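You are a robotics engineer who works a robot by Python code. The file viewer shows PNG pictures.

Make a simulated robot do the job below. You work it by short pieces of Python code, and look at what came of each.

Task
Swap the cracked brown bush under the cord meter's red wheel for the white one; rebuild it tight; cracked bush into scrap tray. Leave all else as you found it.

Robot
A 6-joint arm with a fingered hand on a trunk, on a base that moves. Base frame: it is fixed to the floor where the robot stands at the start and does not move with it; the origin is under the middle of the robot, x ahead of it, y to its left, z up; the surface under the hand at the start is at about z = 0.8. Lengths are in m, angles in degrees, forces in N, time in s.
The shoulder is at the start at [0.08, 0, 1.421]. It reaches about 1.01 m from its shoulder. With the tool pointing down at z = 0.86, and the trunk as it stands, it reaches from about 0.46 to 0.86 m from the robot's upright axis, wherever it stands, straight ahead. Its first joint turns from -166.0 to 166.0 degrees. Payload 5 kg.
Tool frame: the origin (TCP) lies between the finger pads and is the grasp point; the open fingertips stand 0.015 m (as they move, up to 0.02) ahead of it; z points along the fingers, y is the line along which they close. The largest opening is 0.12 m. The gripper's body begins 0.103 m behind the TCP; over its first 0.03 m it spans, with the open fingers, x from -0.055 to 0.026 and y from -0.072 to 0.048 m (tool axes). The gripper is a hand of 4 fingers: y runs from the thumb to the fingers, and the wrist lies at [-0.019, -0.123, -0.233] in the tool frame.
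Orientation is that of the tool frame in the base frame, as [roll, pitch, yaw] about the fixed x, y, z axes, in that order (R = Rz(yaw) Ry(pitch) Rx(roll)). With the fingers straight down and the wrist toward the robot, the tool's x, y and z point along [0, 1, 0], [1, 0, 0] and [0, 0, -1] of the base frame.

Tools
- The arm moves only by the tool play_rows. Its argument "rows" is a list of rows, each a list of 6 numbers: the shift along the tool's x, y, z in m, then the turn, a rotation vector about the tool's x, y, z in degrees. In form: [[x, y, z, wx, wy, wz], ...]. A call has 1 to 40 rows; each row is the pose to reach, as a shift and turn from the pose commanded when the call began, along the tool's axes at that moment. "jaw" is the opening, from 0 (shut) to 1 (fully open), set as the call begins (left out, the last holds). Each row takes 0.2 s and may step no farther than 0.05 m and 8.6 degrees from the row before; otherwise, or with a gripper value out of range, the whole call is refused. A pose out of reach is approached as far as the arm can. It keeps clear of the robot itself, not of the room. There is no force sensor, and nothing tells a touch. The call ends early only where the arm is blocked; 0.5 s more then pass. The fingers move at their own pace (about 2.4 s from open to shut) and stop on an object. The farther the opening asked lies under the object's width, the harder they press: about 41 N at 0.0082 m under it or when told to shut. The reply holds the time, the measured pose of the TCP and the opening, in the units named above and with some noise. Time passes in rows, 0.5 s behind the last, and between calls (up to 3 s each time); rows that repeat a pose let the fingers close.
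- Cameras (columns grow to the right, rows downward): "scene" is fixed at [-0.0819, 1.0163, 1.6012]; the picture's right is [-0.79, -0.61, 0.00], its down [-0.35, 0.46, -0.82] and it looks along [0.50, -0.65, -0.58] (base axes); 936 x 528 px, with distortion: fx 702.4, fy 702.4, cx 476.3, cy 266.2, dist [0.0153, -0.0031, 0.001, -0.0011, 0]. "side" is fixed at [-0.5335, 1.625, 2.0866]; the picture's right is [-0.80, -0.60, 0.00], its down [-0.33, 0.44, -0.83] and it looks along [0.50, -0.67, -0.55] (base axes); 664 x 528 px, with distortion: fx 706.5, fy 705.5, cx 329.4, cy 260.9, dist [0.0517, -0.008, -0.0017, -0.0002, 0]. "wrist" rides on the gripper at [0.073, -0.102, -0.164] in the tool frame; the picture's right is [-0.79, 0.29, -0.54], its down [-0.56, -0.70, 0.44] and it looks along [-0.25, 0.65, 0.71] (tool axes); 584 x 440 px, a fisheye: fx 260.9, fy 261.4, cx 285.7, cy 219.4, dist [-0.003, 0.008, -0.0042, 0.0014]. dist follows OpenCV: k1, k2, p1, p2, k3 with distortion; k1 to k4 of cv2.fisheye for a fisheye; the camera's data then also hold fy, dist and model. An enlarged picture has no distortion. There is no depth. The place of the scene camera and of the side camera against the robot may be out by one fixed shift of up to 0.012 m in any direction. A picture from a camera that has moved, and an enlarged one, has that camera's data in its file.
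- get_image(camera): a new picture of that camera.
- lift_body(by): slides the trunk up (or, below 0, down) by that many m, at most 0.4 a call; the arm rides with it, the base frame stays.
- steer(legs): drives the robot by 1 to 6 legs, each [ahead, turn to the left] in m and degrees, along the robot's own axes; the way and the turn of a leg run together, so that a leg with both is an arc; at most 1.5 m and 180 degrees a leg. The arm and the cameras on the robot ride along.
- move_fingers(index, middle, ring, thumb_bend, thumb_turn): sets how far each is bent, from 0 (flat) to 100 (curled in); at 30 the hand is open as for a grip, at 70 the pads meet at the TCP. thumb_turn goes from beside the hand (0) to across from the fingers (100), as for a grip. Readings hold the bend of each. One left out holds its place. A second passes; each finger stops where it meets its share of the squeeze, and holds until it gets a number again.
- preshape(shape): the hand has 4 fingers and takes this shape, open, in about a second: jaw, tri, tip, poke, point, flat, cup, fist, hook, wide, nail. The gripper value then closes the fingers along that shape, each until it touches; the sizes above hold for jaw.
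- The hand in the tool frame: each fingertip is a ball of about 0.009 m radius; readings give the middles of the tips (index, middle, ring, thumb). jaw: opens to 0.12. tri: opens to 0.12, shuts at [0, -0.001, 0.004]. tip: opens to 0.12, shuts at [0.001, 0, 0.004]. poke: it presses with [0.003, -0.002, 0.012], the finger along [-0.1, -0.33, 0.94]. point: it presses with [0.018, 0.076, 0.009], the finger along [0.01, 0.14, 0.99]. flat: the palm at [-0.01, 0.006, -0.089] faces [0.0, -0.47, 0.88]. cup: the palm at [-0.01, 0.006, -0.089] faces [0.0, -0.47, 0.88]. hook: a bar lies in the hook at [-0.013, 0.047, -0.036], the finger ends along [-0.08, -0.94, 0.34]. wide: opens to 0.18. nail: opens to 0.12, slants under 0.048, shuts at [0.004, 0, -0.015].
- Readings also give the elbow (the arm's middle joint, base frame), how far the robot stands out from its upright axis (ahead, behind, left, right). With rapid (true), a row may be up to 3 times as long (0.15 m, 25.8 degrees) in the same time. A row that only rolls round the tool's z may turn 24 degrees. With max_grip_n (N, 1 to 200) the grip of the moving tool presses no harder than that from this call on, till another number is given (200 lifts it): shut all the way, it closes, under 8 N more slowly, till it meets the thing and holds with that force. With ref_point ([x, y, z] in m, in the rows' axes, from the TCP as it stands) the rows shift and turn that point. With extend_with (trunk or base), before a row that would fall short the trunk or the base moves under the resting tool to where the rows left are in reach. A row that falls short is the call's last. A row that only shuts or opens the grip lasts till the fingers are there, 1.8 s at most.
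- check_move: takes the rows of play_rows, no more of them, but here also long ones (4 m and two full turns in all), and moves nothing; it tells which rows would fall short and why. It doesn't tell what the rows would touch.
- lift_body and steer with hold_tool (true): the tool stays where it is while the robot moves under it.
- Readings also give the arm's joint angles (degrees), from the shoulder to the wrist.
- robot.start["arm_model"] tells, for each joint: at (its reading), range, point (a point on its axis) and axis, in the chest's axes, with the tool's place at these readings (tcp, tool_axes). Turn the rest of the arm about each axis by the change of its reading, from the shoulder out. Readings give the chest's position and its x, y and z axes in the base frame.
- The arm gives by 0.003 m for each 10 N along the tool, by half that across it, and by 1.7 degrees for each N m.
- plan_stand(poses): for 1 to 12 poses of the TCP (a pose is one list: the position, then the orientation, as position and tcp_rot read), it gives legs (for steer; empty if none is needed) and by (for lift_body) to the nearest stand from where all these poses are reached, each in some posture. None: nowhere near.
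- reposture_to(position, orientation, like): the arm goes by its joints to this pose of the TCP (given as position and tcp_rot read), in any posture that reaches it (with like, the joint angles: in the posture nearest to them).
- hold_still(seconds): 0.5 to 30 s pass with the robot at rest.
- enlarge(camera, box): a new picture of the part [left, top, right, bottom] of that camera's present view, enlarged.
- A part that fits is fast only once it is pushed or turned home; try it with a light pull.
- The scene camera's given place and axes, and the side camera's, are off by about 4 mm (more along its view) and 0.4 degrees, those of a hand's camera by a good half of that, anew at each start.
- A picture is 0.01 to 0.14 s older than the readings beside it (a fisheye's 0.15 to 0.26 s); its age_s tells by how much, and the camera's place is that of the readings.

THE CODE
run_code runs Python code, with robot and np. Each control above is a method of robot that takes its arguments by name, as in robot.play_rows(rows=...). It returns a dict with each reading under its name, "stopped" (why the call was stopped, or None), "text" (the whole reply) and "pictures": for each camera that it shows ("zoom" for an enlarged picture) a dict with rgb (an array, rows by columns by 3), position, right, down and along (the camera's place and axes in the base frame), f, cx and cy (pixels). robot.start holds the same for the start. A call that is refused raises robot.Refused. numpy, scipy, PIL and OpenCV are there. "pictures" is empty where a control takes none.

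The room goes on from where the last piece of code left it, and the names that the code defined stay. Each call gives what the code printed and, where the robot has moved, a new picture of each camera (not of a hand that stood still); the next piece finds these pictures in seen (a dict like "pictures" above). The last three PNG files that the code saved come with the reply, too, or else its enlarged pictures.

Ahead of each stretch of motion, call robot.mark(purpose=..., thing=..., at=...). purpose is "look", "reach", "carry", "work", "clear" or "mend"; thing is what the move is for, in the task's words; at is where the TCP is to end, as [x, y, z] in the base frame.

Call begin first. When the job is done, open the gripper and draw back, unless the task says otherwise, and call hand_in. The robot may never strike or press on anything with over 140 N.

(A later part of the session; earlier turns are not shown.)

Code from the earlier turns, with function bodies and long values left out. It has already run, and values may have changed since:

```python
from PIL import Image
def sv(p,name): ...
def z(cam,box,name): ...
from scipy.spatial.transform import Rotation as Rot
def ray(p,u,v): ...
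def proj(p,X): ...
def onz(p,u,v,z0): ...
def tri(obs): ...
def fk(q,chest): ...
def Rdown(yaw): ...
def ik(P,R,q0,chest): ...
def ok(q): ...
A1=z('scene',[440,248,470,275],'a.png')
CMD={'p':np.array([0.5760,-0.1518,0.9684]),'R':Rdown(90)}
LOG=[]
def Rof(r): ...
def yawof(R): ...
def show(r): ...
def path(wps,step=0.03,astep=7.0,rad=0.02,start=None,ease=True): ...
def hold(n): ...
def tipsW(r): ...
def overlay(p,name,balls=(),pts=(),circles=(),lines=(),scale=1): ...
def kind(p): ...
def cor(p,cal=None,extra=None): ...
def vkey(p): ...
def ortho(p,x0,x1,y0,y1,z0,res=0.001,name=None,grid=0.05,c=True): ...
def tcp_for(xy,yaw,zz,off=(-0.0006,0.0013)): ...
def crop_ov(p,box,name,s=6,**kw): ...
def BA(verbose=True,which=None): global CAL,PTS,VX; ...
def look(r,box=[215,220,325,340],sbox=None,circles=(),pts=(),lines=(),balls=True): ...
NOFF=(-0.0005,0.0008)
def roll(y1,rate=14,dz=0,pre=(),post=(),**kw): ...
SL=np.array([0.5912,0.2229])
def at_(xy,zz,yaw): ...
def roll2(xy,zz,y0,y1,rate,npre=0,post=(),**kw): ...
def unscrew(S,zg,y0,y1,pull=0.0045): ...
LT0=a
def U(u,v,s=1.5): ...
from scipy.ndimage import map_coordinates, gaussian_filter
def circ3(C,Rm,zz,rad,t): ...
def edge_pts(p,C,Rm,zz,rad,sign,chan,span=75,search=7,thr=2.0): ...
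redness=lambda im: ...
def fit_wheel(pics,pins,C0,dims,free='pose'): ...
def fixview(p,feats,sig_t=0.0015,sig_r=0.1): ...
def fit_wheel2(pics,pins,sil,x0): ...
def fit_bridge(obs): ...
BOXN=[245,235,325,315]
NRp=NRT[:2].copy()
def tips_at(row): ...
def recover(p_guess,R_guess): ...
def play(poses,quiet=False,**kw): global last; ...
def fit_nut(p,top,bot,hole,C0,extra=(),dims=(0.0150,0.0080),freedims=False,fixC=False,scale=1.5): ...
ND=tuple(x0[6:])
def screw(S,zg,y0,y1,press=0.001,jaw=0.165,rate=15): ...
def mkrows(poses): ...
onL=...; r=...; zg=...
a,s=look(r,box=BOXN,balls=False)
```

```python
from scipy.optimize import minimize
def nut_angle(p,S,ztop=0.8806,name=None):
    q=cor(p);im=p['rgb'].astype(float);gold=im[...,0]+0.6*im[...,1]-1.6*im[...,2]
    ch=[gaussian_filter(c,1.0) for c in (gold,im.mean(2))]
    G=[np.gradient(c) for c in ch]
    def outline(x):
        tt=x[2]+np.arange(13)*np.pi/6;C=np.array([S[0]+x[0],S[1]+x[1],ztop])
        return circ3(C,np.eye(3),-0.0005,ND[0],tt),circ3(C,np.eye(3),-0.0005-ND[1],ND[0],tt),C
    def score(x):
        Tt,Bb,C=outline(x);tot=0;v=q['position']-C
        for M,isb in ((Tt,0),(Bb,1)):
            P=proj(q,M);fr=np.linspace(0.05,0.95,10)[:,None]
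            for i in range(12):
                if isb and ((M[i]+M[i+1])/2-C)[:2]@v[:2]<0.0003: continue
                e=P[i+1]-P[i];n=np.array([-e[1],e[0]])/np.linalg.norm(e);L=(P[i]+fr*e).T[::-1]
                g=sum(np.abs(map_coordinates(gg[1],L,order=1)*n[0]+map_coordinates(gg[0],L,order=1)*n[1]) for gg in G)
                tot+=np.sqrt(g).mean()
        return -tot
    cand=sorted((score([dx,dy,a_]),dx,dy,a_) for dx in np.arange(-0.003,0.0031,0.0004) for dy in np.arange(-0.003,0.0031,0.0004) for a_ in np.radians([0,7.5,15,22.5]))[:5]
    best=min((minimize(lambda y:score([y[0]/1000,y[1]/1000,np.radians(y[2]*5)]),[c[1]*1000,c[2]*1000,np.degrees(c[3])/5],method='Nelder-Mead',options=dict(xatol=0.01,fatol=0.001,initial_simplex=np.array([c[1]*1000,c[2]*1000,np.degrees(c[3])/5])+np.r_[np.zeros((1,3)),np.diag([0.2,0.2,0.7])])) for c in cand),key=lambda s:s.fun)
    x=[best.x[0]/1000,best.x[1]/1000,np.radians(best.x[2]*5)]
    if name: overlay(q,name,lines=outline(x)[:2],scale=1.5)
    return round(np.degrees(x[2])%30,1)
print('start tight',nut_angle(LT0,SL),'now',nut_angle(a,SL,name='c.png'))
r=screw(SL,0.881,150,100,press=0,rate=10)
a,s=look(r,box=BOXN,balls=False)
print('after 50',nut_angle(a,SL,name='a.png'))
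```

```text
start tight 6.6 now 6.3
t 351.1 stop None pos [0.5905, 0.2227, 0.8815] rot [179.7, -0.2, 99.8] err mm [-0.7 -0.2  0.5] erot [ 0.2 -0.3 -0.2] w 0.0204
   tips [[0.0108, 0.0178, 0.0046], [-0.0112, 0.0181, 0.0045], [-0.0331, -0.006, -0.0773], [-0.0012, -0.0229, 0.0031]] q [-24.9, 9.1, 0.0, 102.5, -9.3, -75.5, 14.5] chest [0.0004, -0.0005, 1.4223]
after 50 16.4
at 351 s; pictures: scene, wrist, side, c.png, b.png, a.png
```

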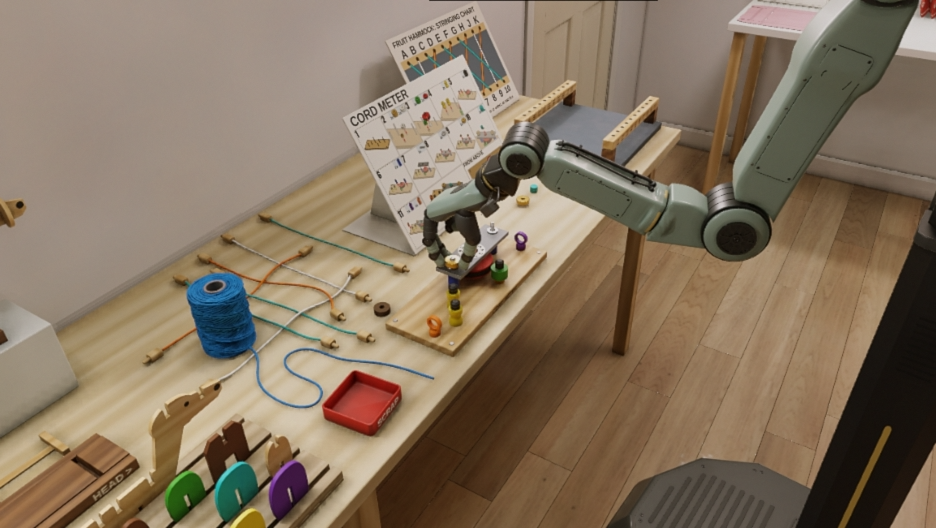

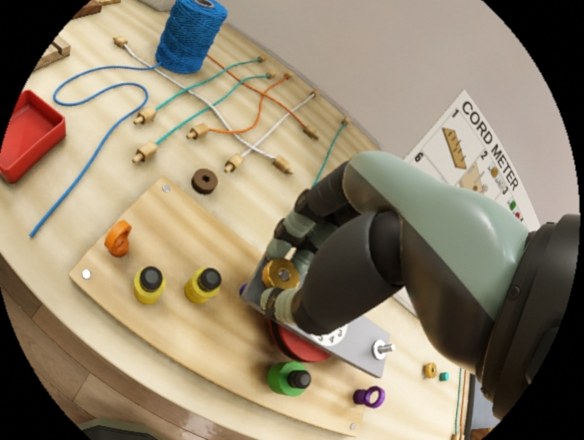

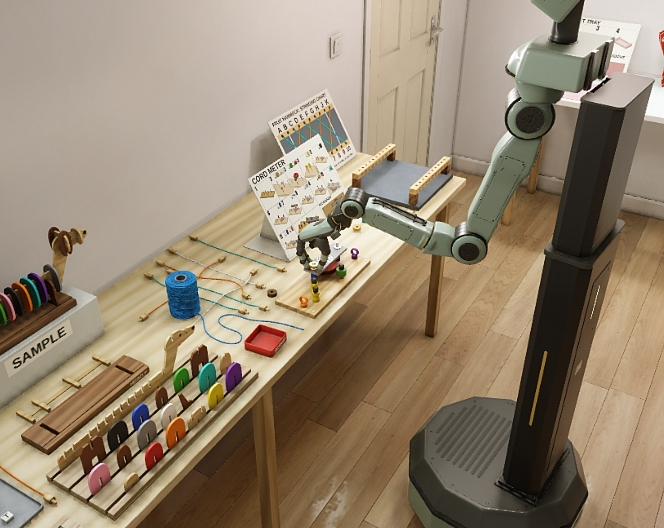

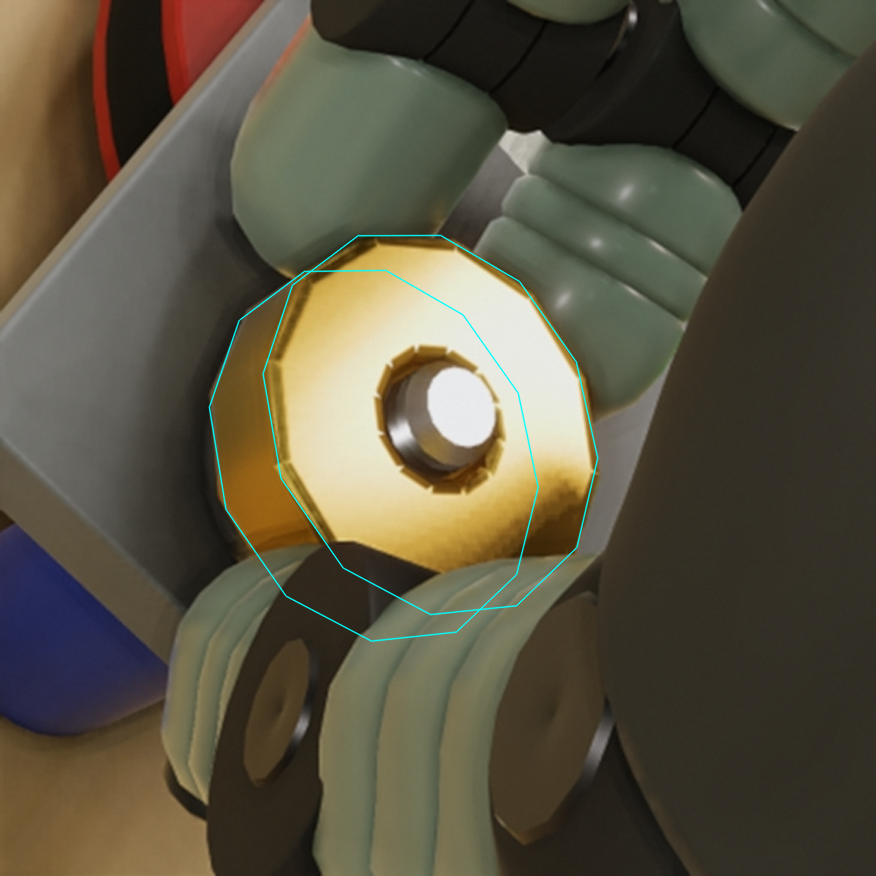

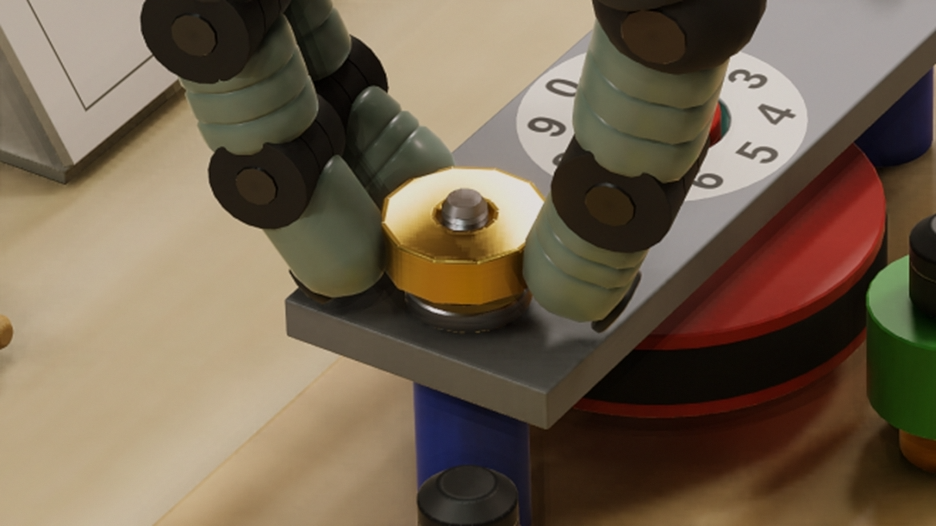

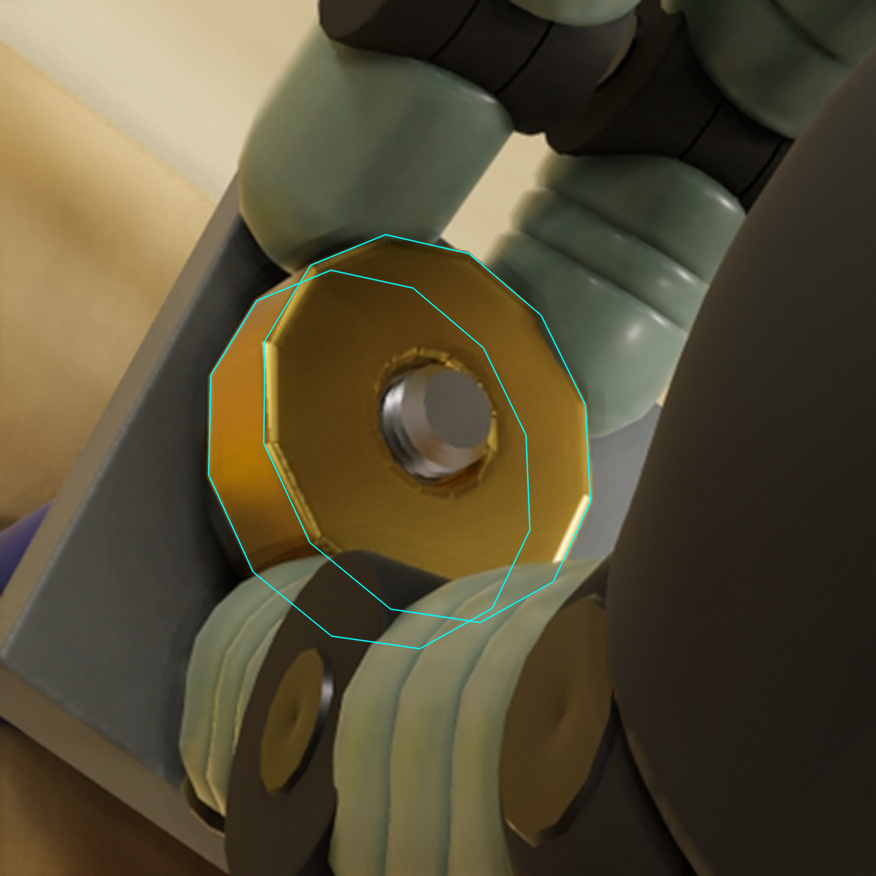

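```python
r=roll2(SL,0.881,100,60,9)
a,s=look(r,box=BOXN,balls=False)
print('angle',nut_angle(a,SL,name='a.png'))
```

```text
t 352.9 stop None pos [0.5924, 0.2232, 0.8814] rot [-180.0, -0.1, 60.1] err mm [1.2 0.3 0.4] erot [ 0.1 -0.   0.1] w 0.0201
   tips [[0.0108, 0.0178, 0.0046], [-0.0106, 0.0199, 0.0049], [-0.033, -0.0059, -0.0733], [-0.0001, -0.0215, 0.0035]] q [-34.1, 15.2, 0.0, 94.3, -32.7, -90.9, 58.0] chest [0.0001, -0.0006, 1.4223]
angle 29.3
at 353 s; pictures: scene, wrist, side, b.png, a.png
```

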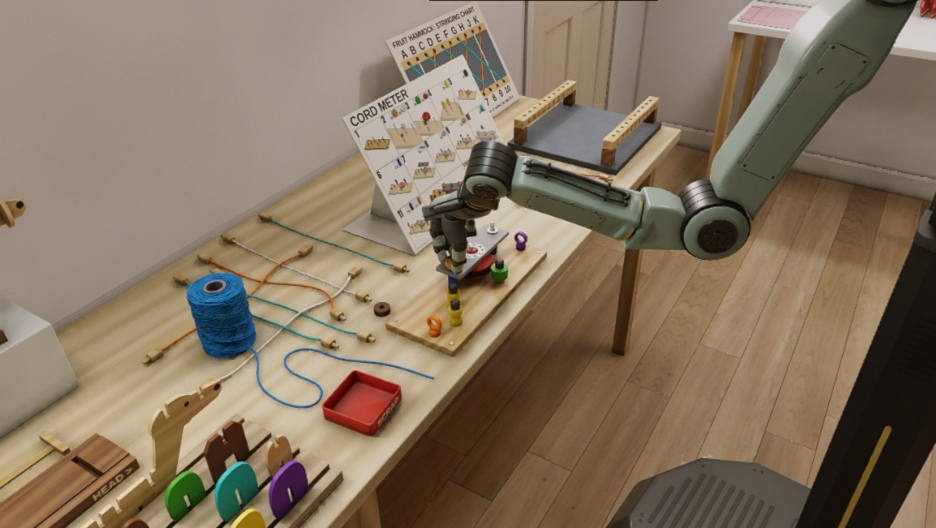

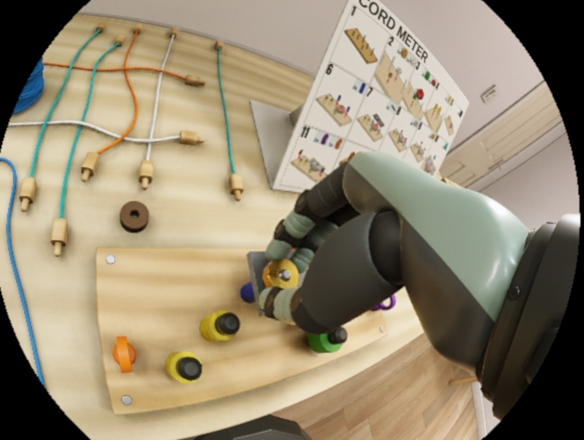

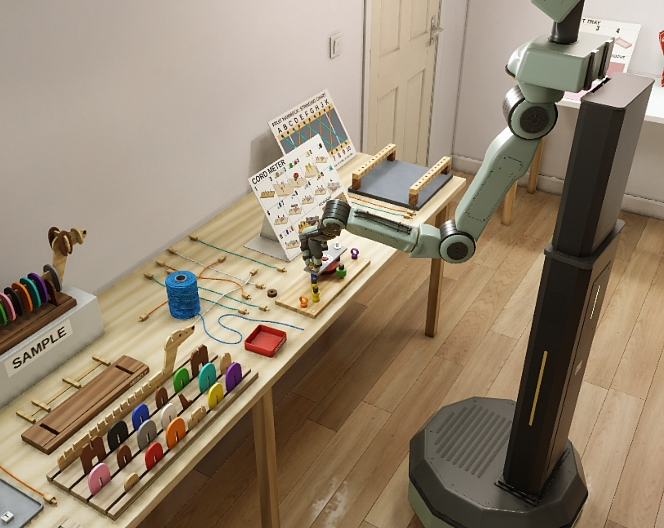

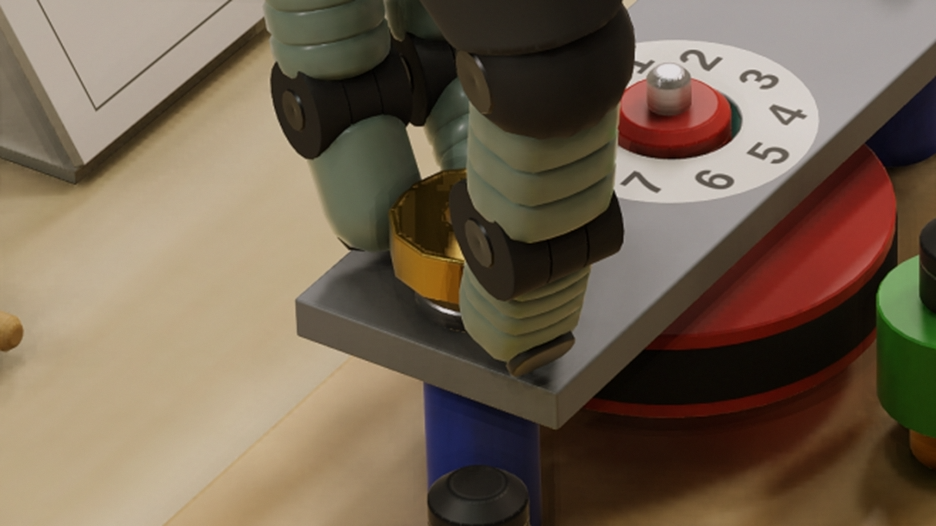

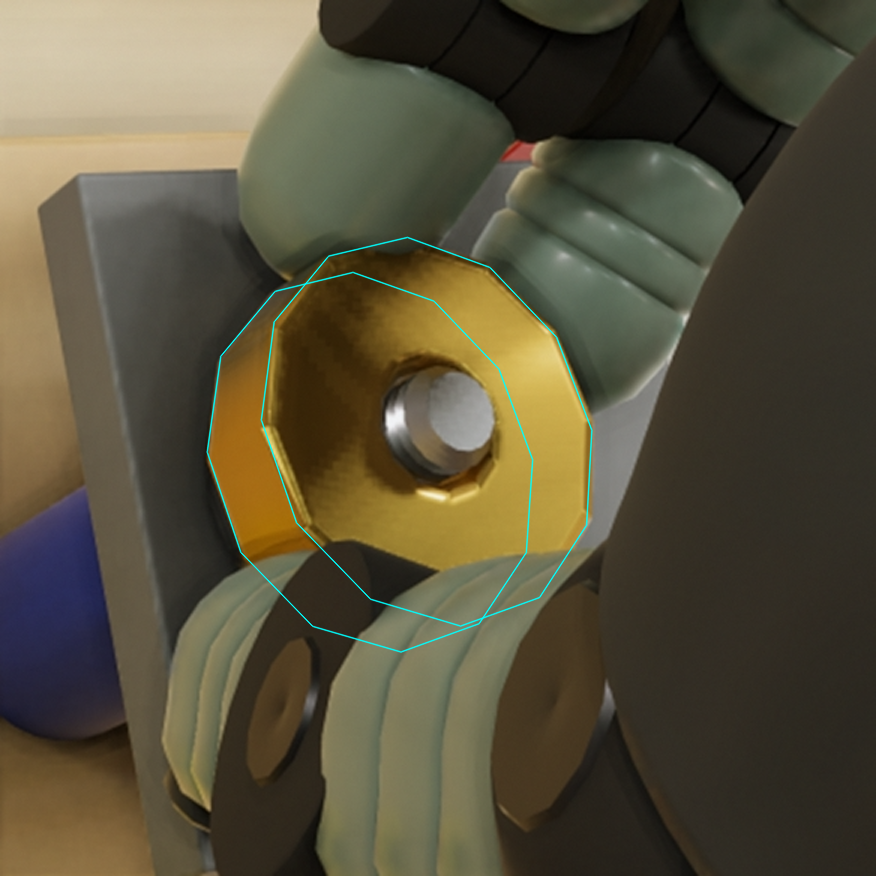

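```python
r=roll2(SL,0.881,60,40,7)
a,s=look(r,box=BOXN,balls=False)
print('angle',nut_angle(a,SL,name='a.png'))
```

```text
t 354.4 stop None pos [0.5916, 0.2229, 0.8817] rot [180.0, -0.1, 40.1] err mm [0.4 0.  0.7] erot [ 0.1 -0.1  0.1] w 0.0208
   tips [[0.0114, 0.0194, 0.0055], [-0.011, 0.019, 0.0044], [-0.0327, -0.0092, -0.0708], [-0.0017, -0.0221, 0.0029]] q [-36.2, 20.6, 0.0, 86.1, -37.8, -100.9, 76.7] chest [0.0004, -0.0005, 1.4223]
angle 2.0
at 354 s; pictures: scene, wrist, side, b.png, a.png
```

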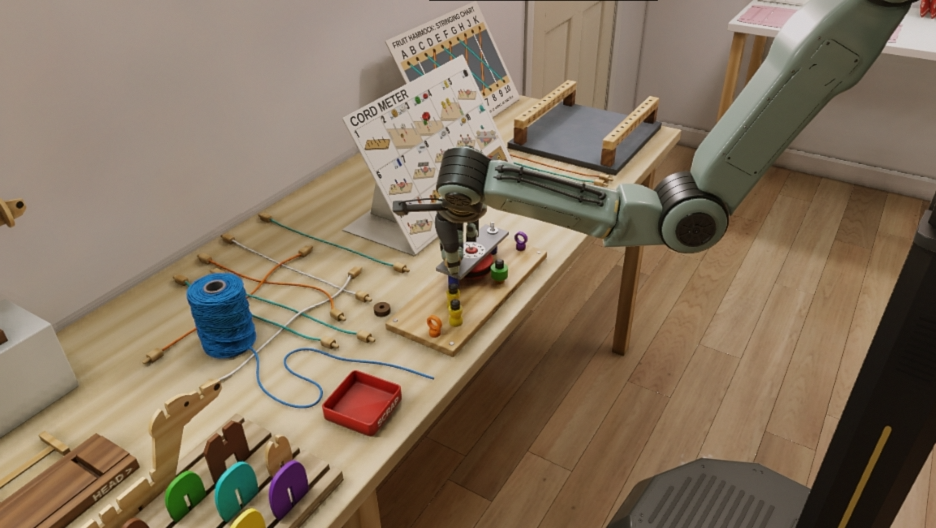

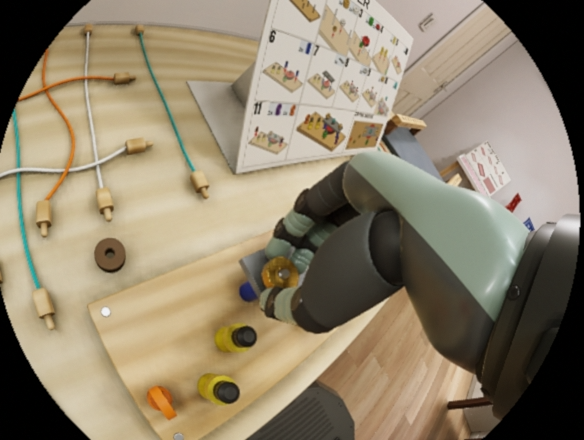

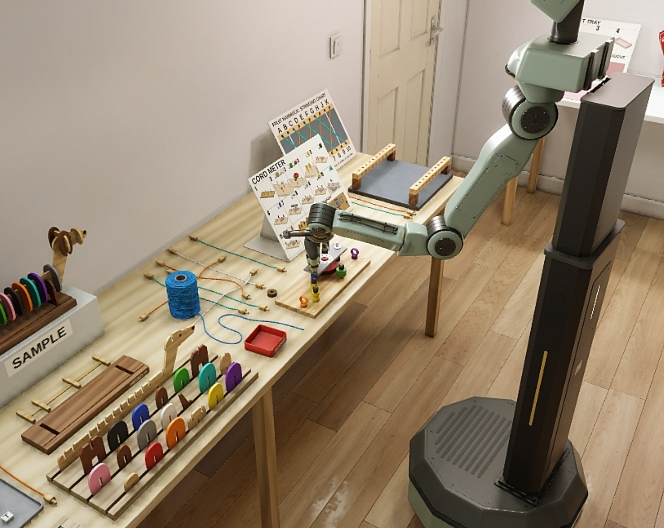

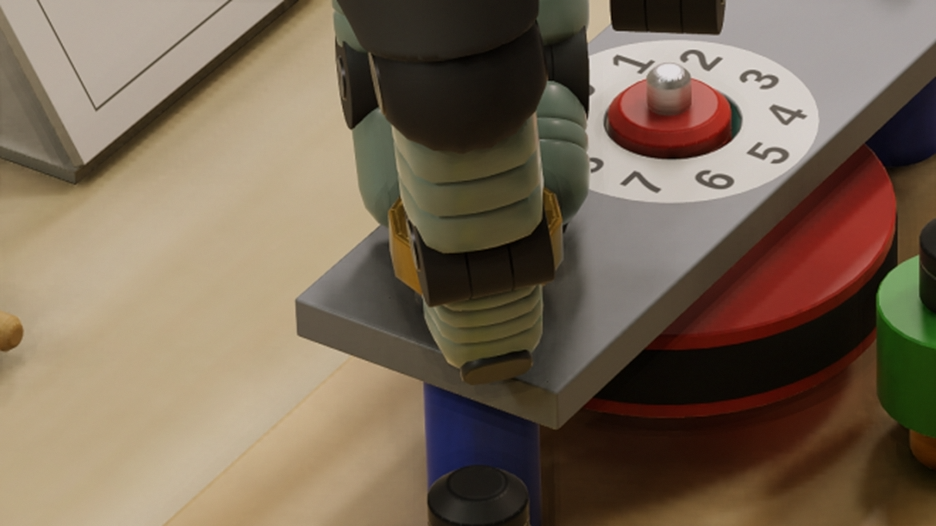

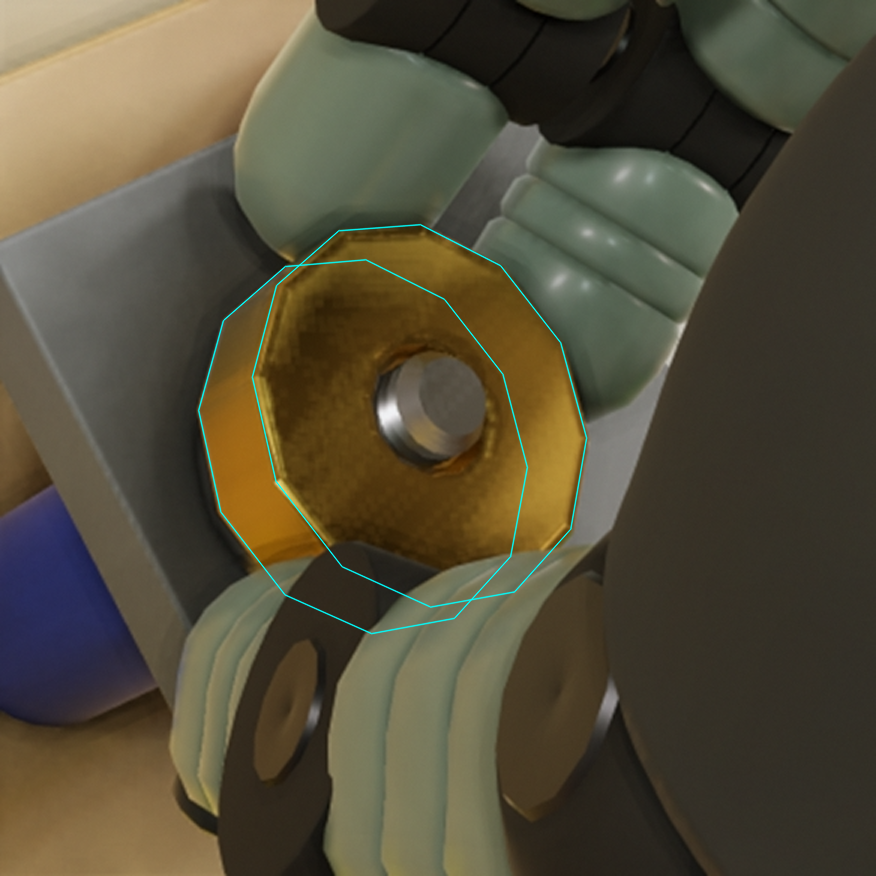

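```python
r=roll2(SL,0.881,40,20,7,npre=2,jaw=0.10)
a,s=look(r,box=BOXN,balls=False)
print('angle',nut_angle(a,SL,name='a.png'))
```

```text
t 356.5 stop None pos [0.5917, 0.2233, 0.8813] rot [179.7, -0.1, 20.1] err mm [0.5 0.4 0.3] erot [-0.2 -0.2  0.1] w 0.0177
   tips [[0.0122, 0.0171, 0.0044], [-0.0112, 0.0173, 0.0043], [-0.033, -0.0051, -0.0776], [-0.004, -0.0192, 0.0039]] q [-36.5, 27.1, 0.0, 75.6, -38.2, -109.9, 95.3] chest [-0.0, -0.0006, 1.4223]
angle 20.0
at 356 s; pictures: scene, wrist, side, b.png, a.png
```

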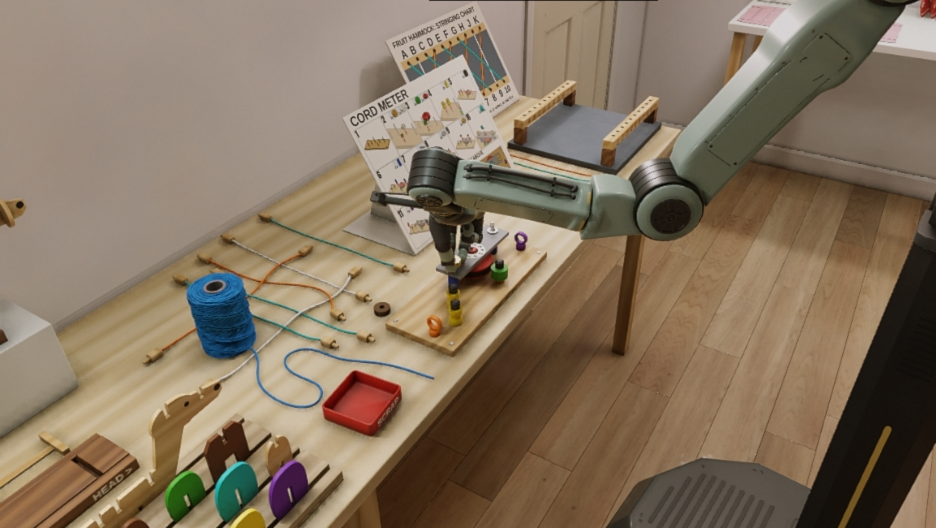

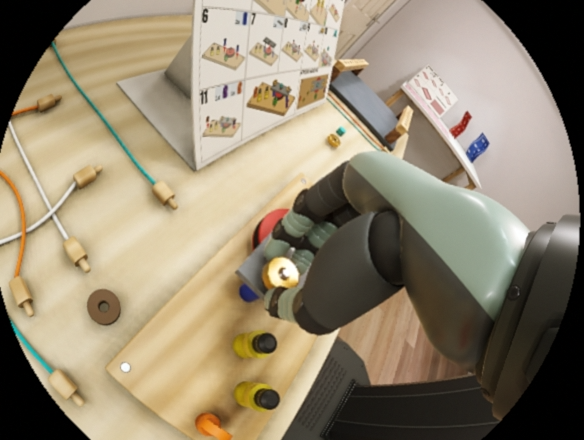

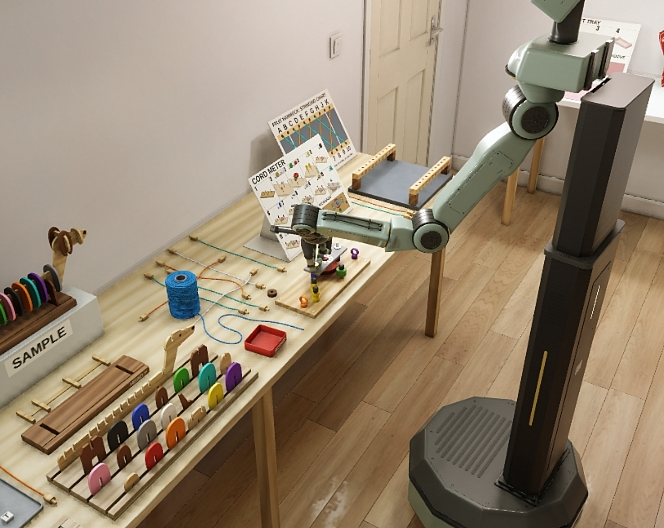

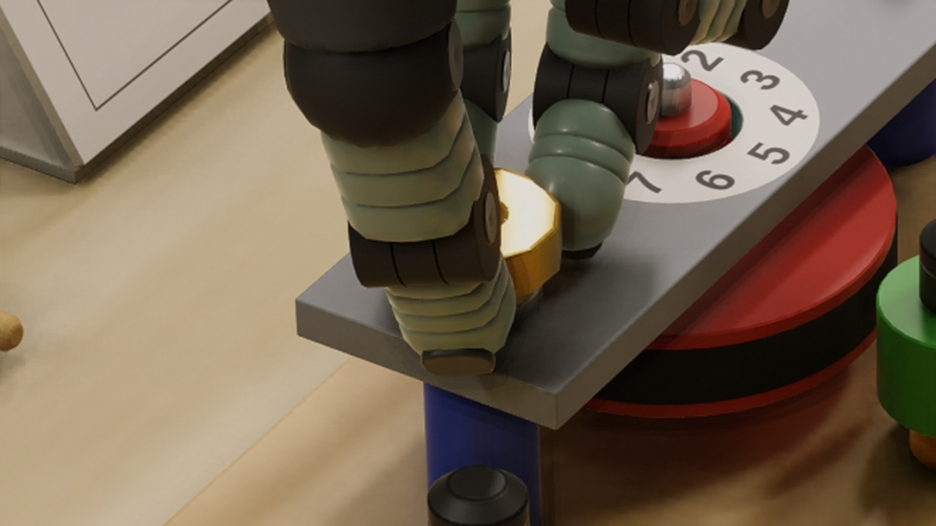

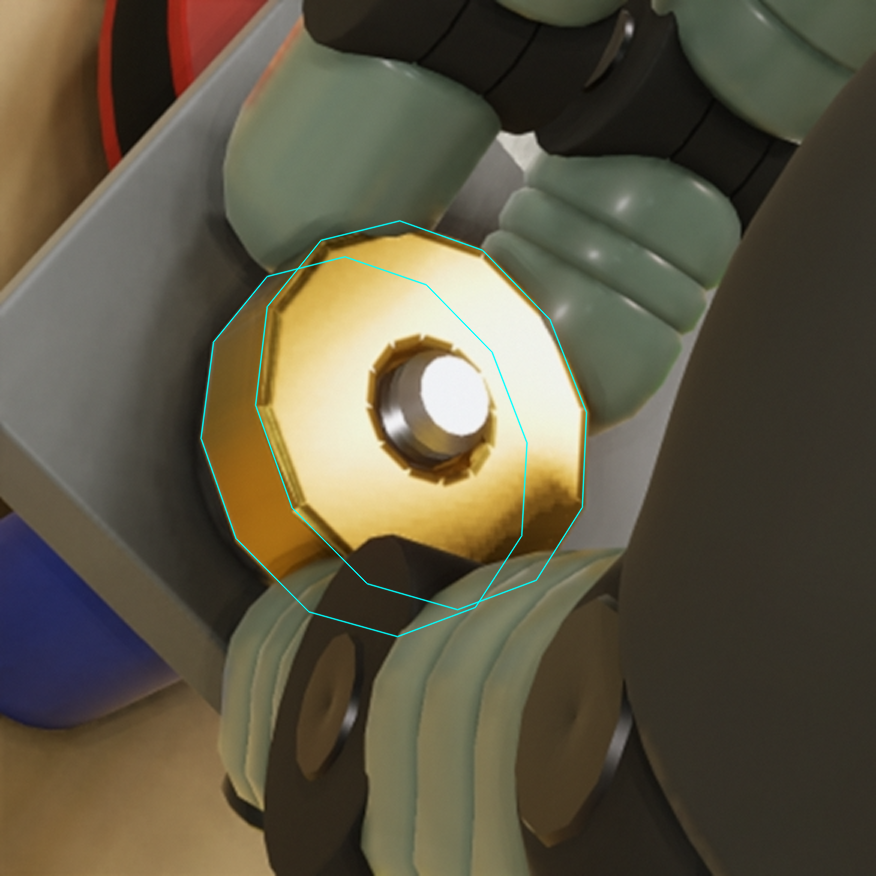

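```python
robot.mark(purpose='clear',thing='left thumb nut',at=[*SL,0.92])
r=play(hold(1),jaw=0.34,quiet=True)
YN=120;RN=Rdown(YN)
GN=tcp_for(NRp,YN,0.8148,NOFF)
robot.mark(purpose='reach',thing='right thumb nut',at=list(GN))
rows=[at_(SL,0.888,20),at_(SL,0.903,20.5)]
rows+=path([at_(SL+[0.004,-0.015],0.922,25),([0.655,0.0,0.915],Rdown(80)),(GN+[0,0,0.06],Rdown(117)),(GN+[0,0,0.03],RN)],step=0.03,astep=7.5,rad=0.03,start=rows[-1],ease=False)
rows+=[(GN+[0,0,d],RN) for d in (0.019,0.010,0.004,0.001,0,0)]
r=play(rows)
a,s=look(r,box=BOXN,balls=False,circles=[([*NRp,0.813],0.015)])
A1b=z('scene',[440,248,470,275],'c.png')
Image.fromarray(np.vstack([A1['rgb'][120:440,250:620],A1b['rgb'][120:440,250:620]])).resize((740,1280),Image.BICUBIC).save('c.png')
```

```text
t 362.7 stop None pos [0.6797, -0.1333, 0.8158] rot [180.0, 0.1, 120.0] err mm [1.  0.8 1. ] erot [-0.1 -0.   0. ] w 0.0428
   tips [[0.0118, 0.0289, 0.0039], [-0.0119, 0.0313, 0.0042], [-0.0328, -0.0099, -0.0661], [0.0004, -0.0318, 0.0024]] q [22.9, 24.3, 0.0, 69.4, 30.3, -71.7, -56.8] chest [0.0002, -0.0006, 1.4223]
at 363 s; pictures: scene, wrist, side, a.png, b.png, c.png
```

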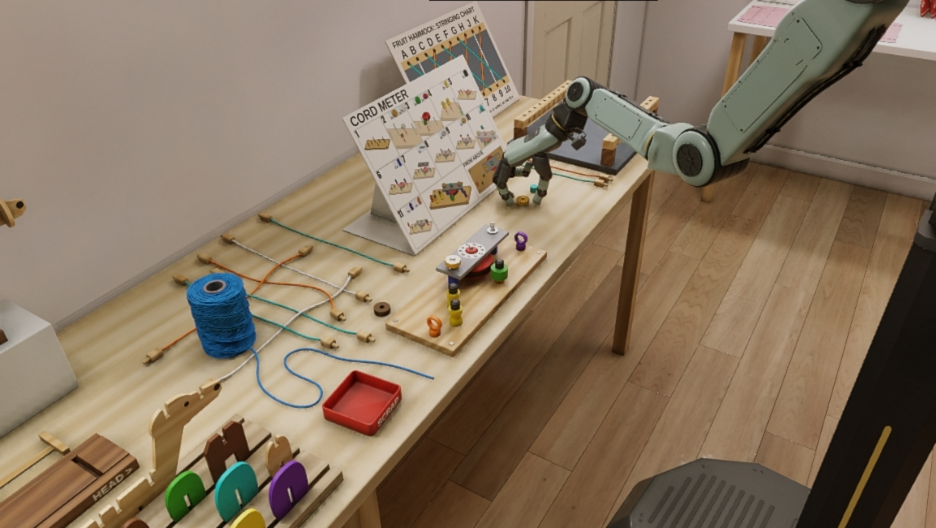

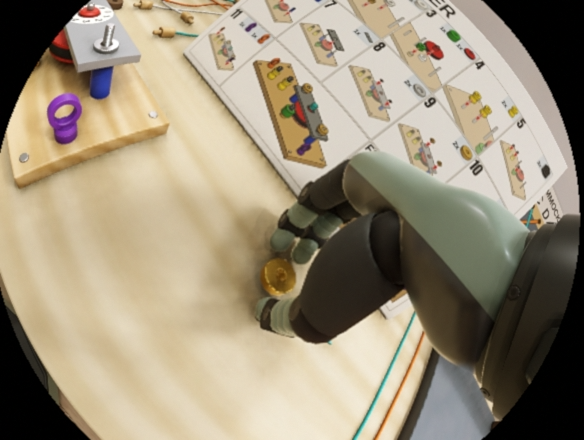

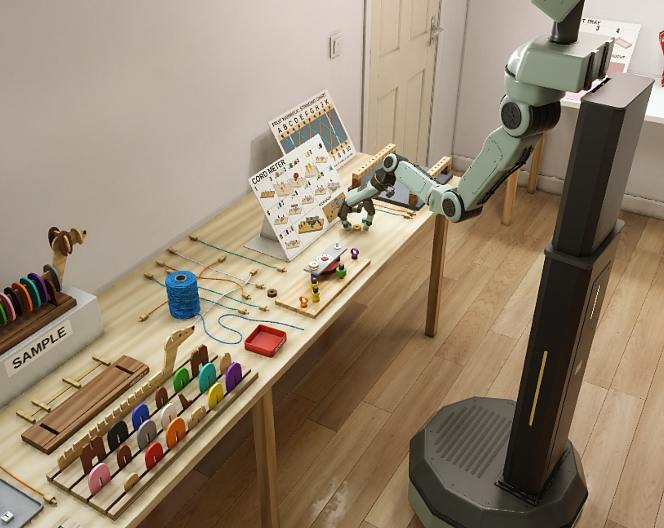

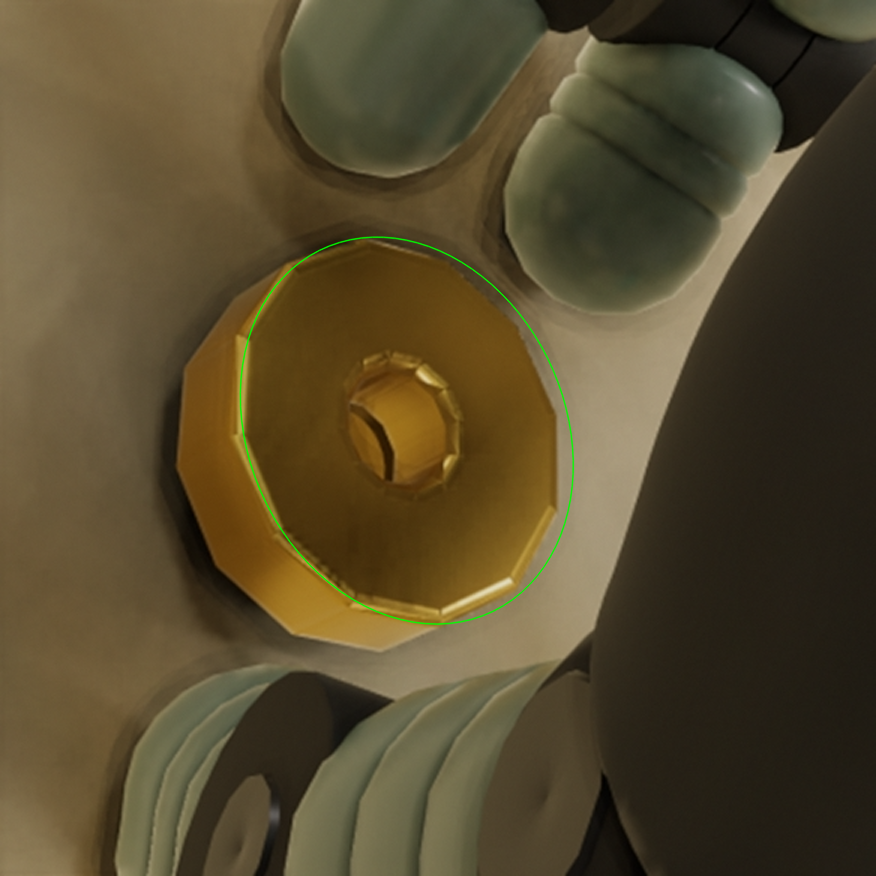

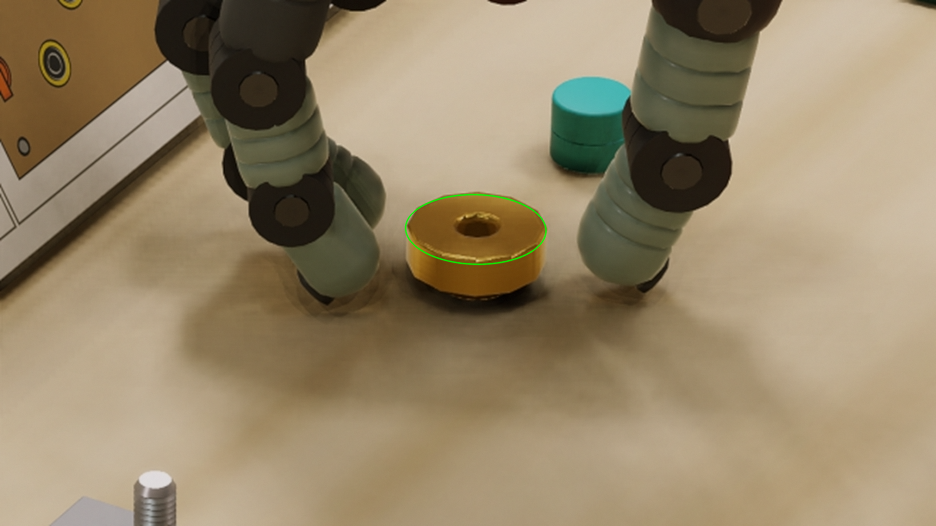

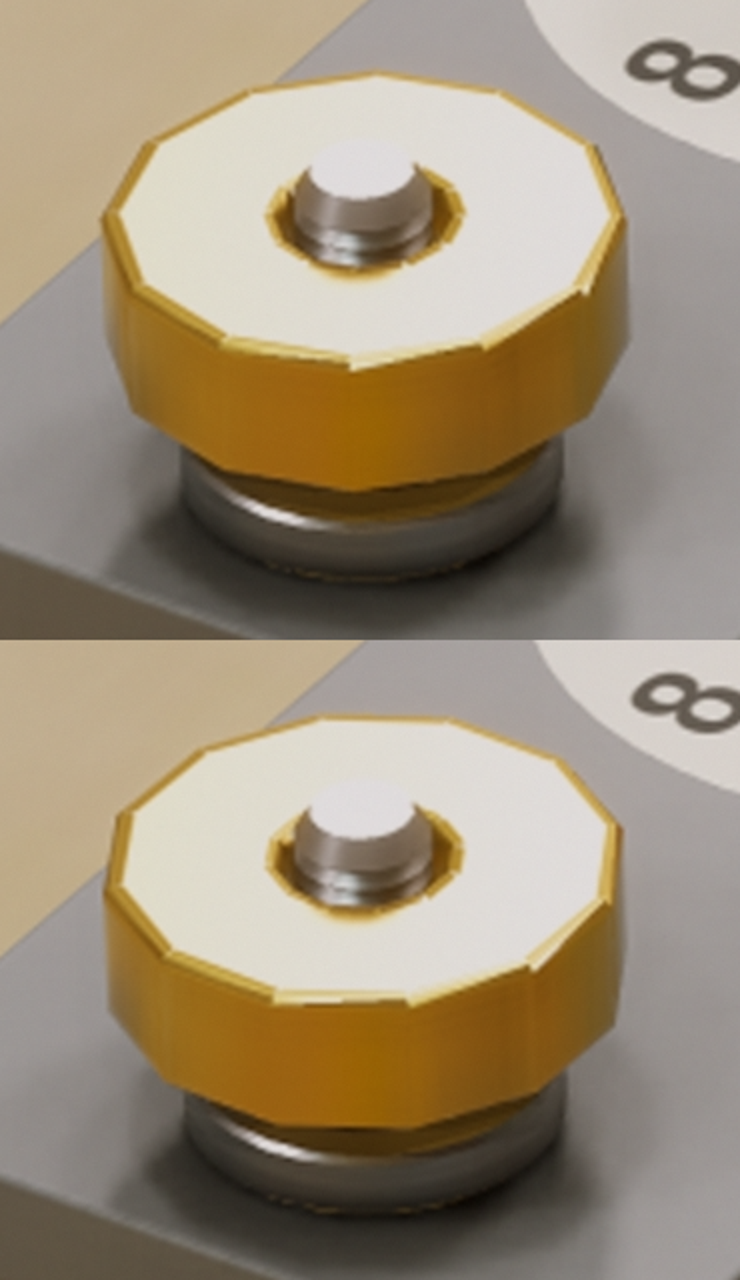

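```python
import inspect
robot.mark(purpose="reach",thing="right nut",at=[float(v) for v in GN])
r=play([(GN,RN)]*4,jaw=0.168)
a=z('wrist',BOXN,'a.png'); overlay(cor(a),'a.png',scale=1.5)
```

```text
t 364.8 stop None pos [0.6797, -0.1334, 0.8157] rot [179.9, 0.2, 120.0] err mm [1.  0.7 0.9] erot [-0.1 -0.2  0. ] w 0.0229
   tips [[0.0118, 0.019, 0.0055], [-0.0115, 0.0205, 0.004], [-0.033, -0.0062, -0.076], [0.0002, -0.0203, 0.0029]] q [22.9, 24.3, 0.0, 69.4, 30.3, -71.7, -56.9] chest [0.0001, -0.0006, 1.4223]
at 365 s; pictures: scene, wrist, side, a.png
```

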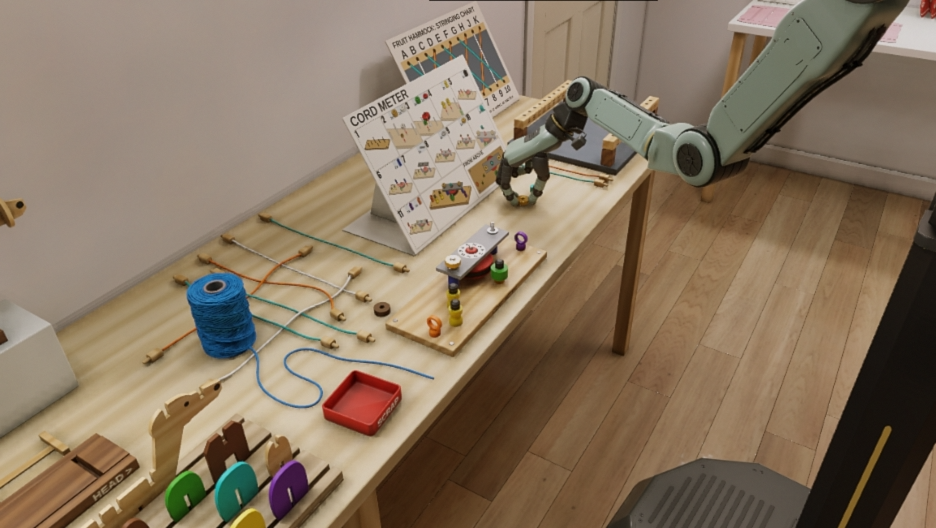

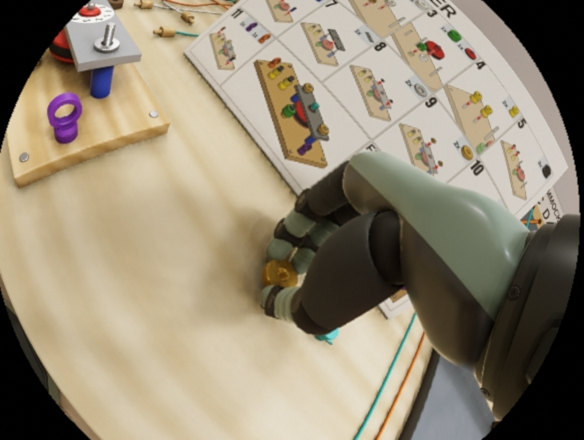

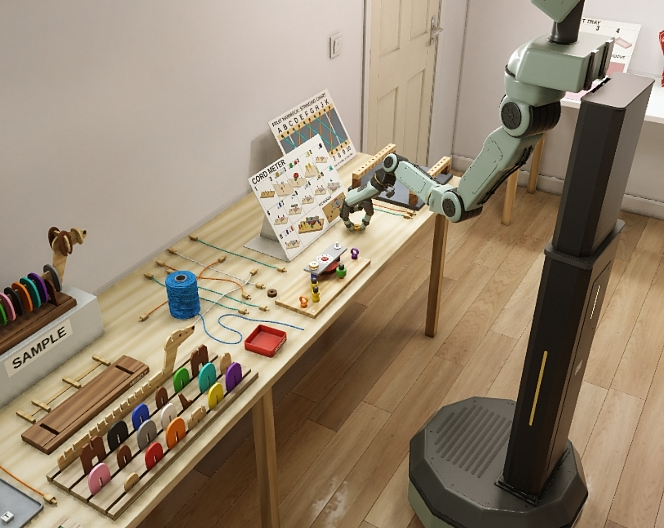

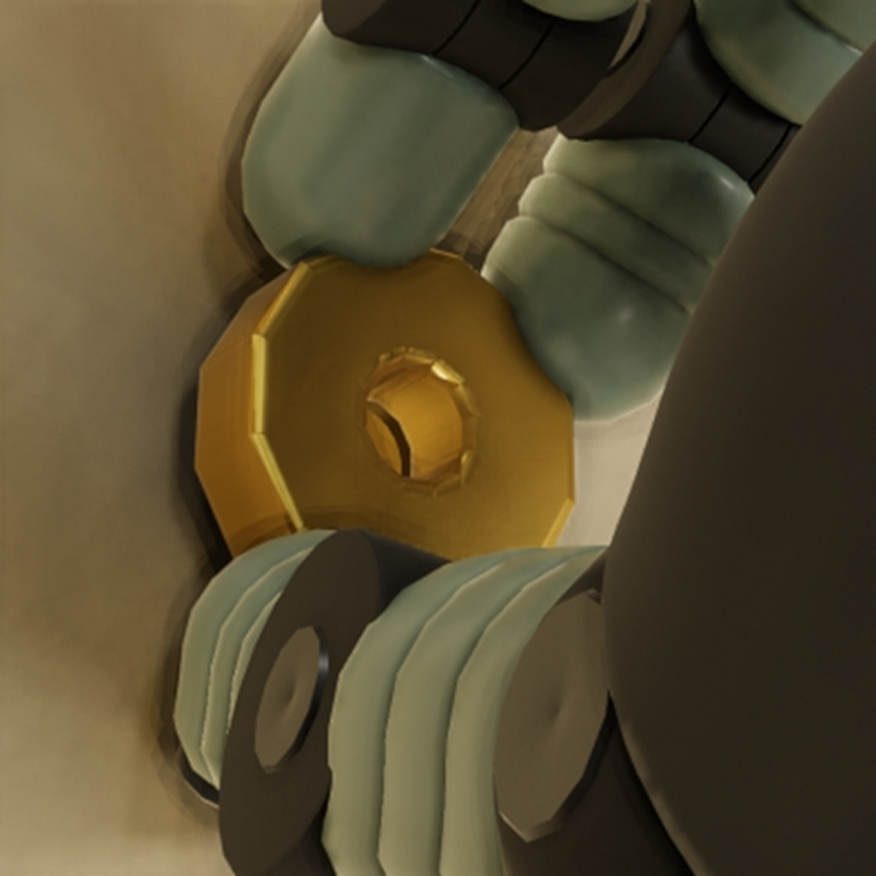

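```python
aN=a; rN=r
x,Rm,lines=fit_nut(a,[(303,262),(262,335),(258,433),(303,530),(575,403),(575,502),(440,249)],[(200,370),(195,462),(232,553)],(420,421),np.array([NRp[0],NRp[1],0.809]))
overlay(cor(a),'a.png',lines=lines,scale=1.5)
Rr=Rot.from_euler('xyz',r['tcp_rot'],degrees=True).as_matrix()
print('in tool',Rr.T@(x[:3]-np.array(r['position'])))
print(ND)
for rr,p_,R_ in LOG[-45:]:
    print(round(rr['time_s'],1) if 'time_s' in rr else [k for k in rr.keys()][:0], np.round(p_,4), round(yawof(R_),1), rr.get('opening',None))
print(rr.keys())
```

```text
top [ 0.68   -0.1341  0.8136] tilt [1.8 3.6] corner angle 6.1 dims [0.015 0.008] rms px 3.78
in tool [-0.0008 -0.0001  0.0021]
(np.float64(0.015084438097618431), np.float64(0.00835770561407477))
[] [0.6955 0.2594 0.815 ] 142.0 None
[] [0.6959 0.2582 0.815 ] 142.0 None
[] [0.5967 0.1596 0.8795] 142.0 None
[] [0.5956 0.1598 0.8675] 142.0 None
[] [0.5956 0.1598 0.8312] 142.0 None
[] [0.5956 0.1598 0.8322] 142.0 None
[] [ 0.5821 -0.0474  0.8352] 95.7 None
[] [ 0.5826 -0.0469  0.8352] 95.7 None
[] [0.5966 0.1603 0.8995] 95.7 None
[] [0.5973 0.16   0.8865] 95.7 None
[] [0.5973 0.16   0.8622] 95.7 None
[] [0.5973 0.16   0.8622] 95.7 None
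[] [ 0.6802 -0.0992  0.821 ] 95.7 None
[] [ 0.6815 -0.0989  0.8214] 95.7 None
[] [0.5995 0.1435 0.8965] 95.7 None
[] [0.6009 0.1429 0.8775] 95.7 None
[] [0.6006 0.1429 0.8612] 95.7 None
[] [0.6006 0.1429 0.8612] 95.7 None
[] [0.6016 0.1429 0.9092] 95.7 None
[] [ 0.6793 -0.0798  0.8148] 128.0 None
[] [ 0.6793 -0.0794  0.8148] 128.0 None
[] [0.5912 0.2229 0.9035] -136.0 None
[] [0.5912 0.2229 0.9035] -146.0 None
[] [0.5915 0.2213 0.8868] -146.0 None
[] [0.5912 0.2229 0.8848] 18.0 None
[] [0.5912 0.2229 0.8855] -136.0 None
[] [0.5912 0.2229 0.8845] 18.0 None
[] [0.5912 0.2229 0.8845] -136.0 None
[] [0.5912 0.2229 0.884 ] 18.0 None
[] [0.5912 0.2229 0.8838] -136.0 None
[] [0.5912 0.2229 0.8833] 18.0 None
[] [0.5912 0.2229 0.8831] -136.0 None
[] [0.5912 0.2229 0.8826] 18.0 None
[] [0.5912 0.2229 0.8824] -136.0 None
[] [0.5912 0.2229 0.8819] 18.0 None
[] [0.5912 0.2229 0.8817] -136.0 None
[] [0.5912 0.2229 0.8812] 18.0 None
[] [0.5912 0.2229 0.881 ] 150.0 None
[] [0.5912 0.2229 0.881 ] 100.0 None
[] [0.5912 0.2229 0.881 ] 60.0 None
[] [0.5912 0.2229 0.881 ] 40.0 None
[] [0.5912 0.2229 0.881 ] 20.0 None
[] [0.5912 0.2229 0.881 ] 20.0 None
[] [ 0.6787 -0.1341  0.8148] 120.0 None
[] [ 0.6787 -0.1341  0.8148] 120.0 None
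dict_keys(['stopped', 'text', 'clock', 'position', 'tcp_rot', 'gripper_width', 'shape', 'bend', 'fingertips', 'joint angles', 'elbow', "joints allow a turn about the tool's z of", 'trunk travel left (down, up)', 'robot x, y, heading', 'stands out', 'chest position', 'chest axes', 'pictures'])
at 365 s; pictures: a.png
```

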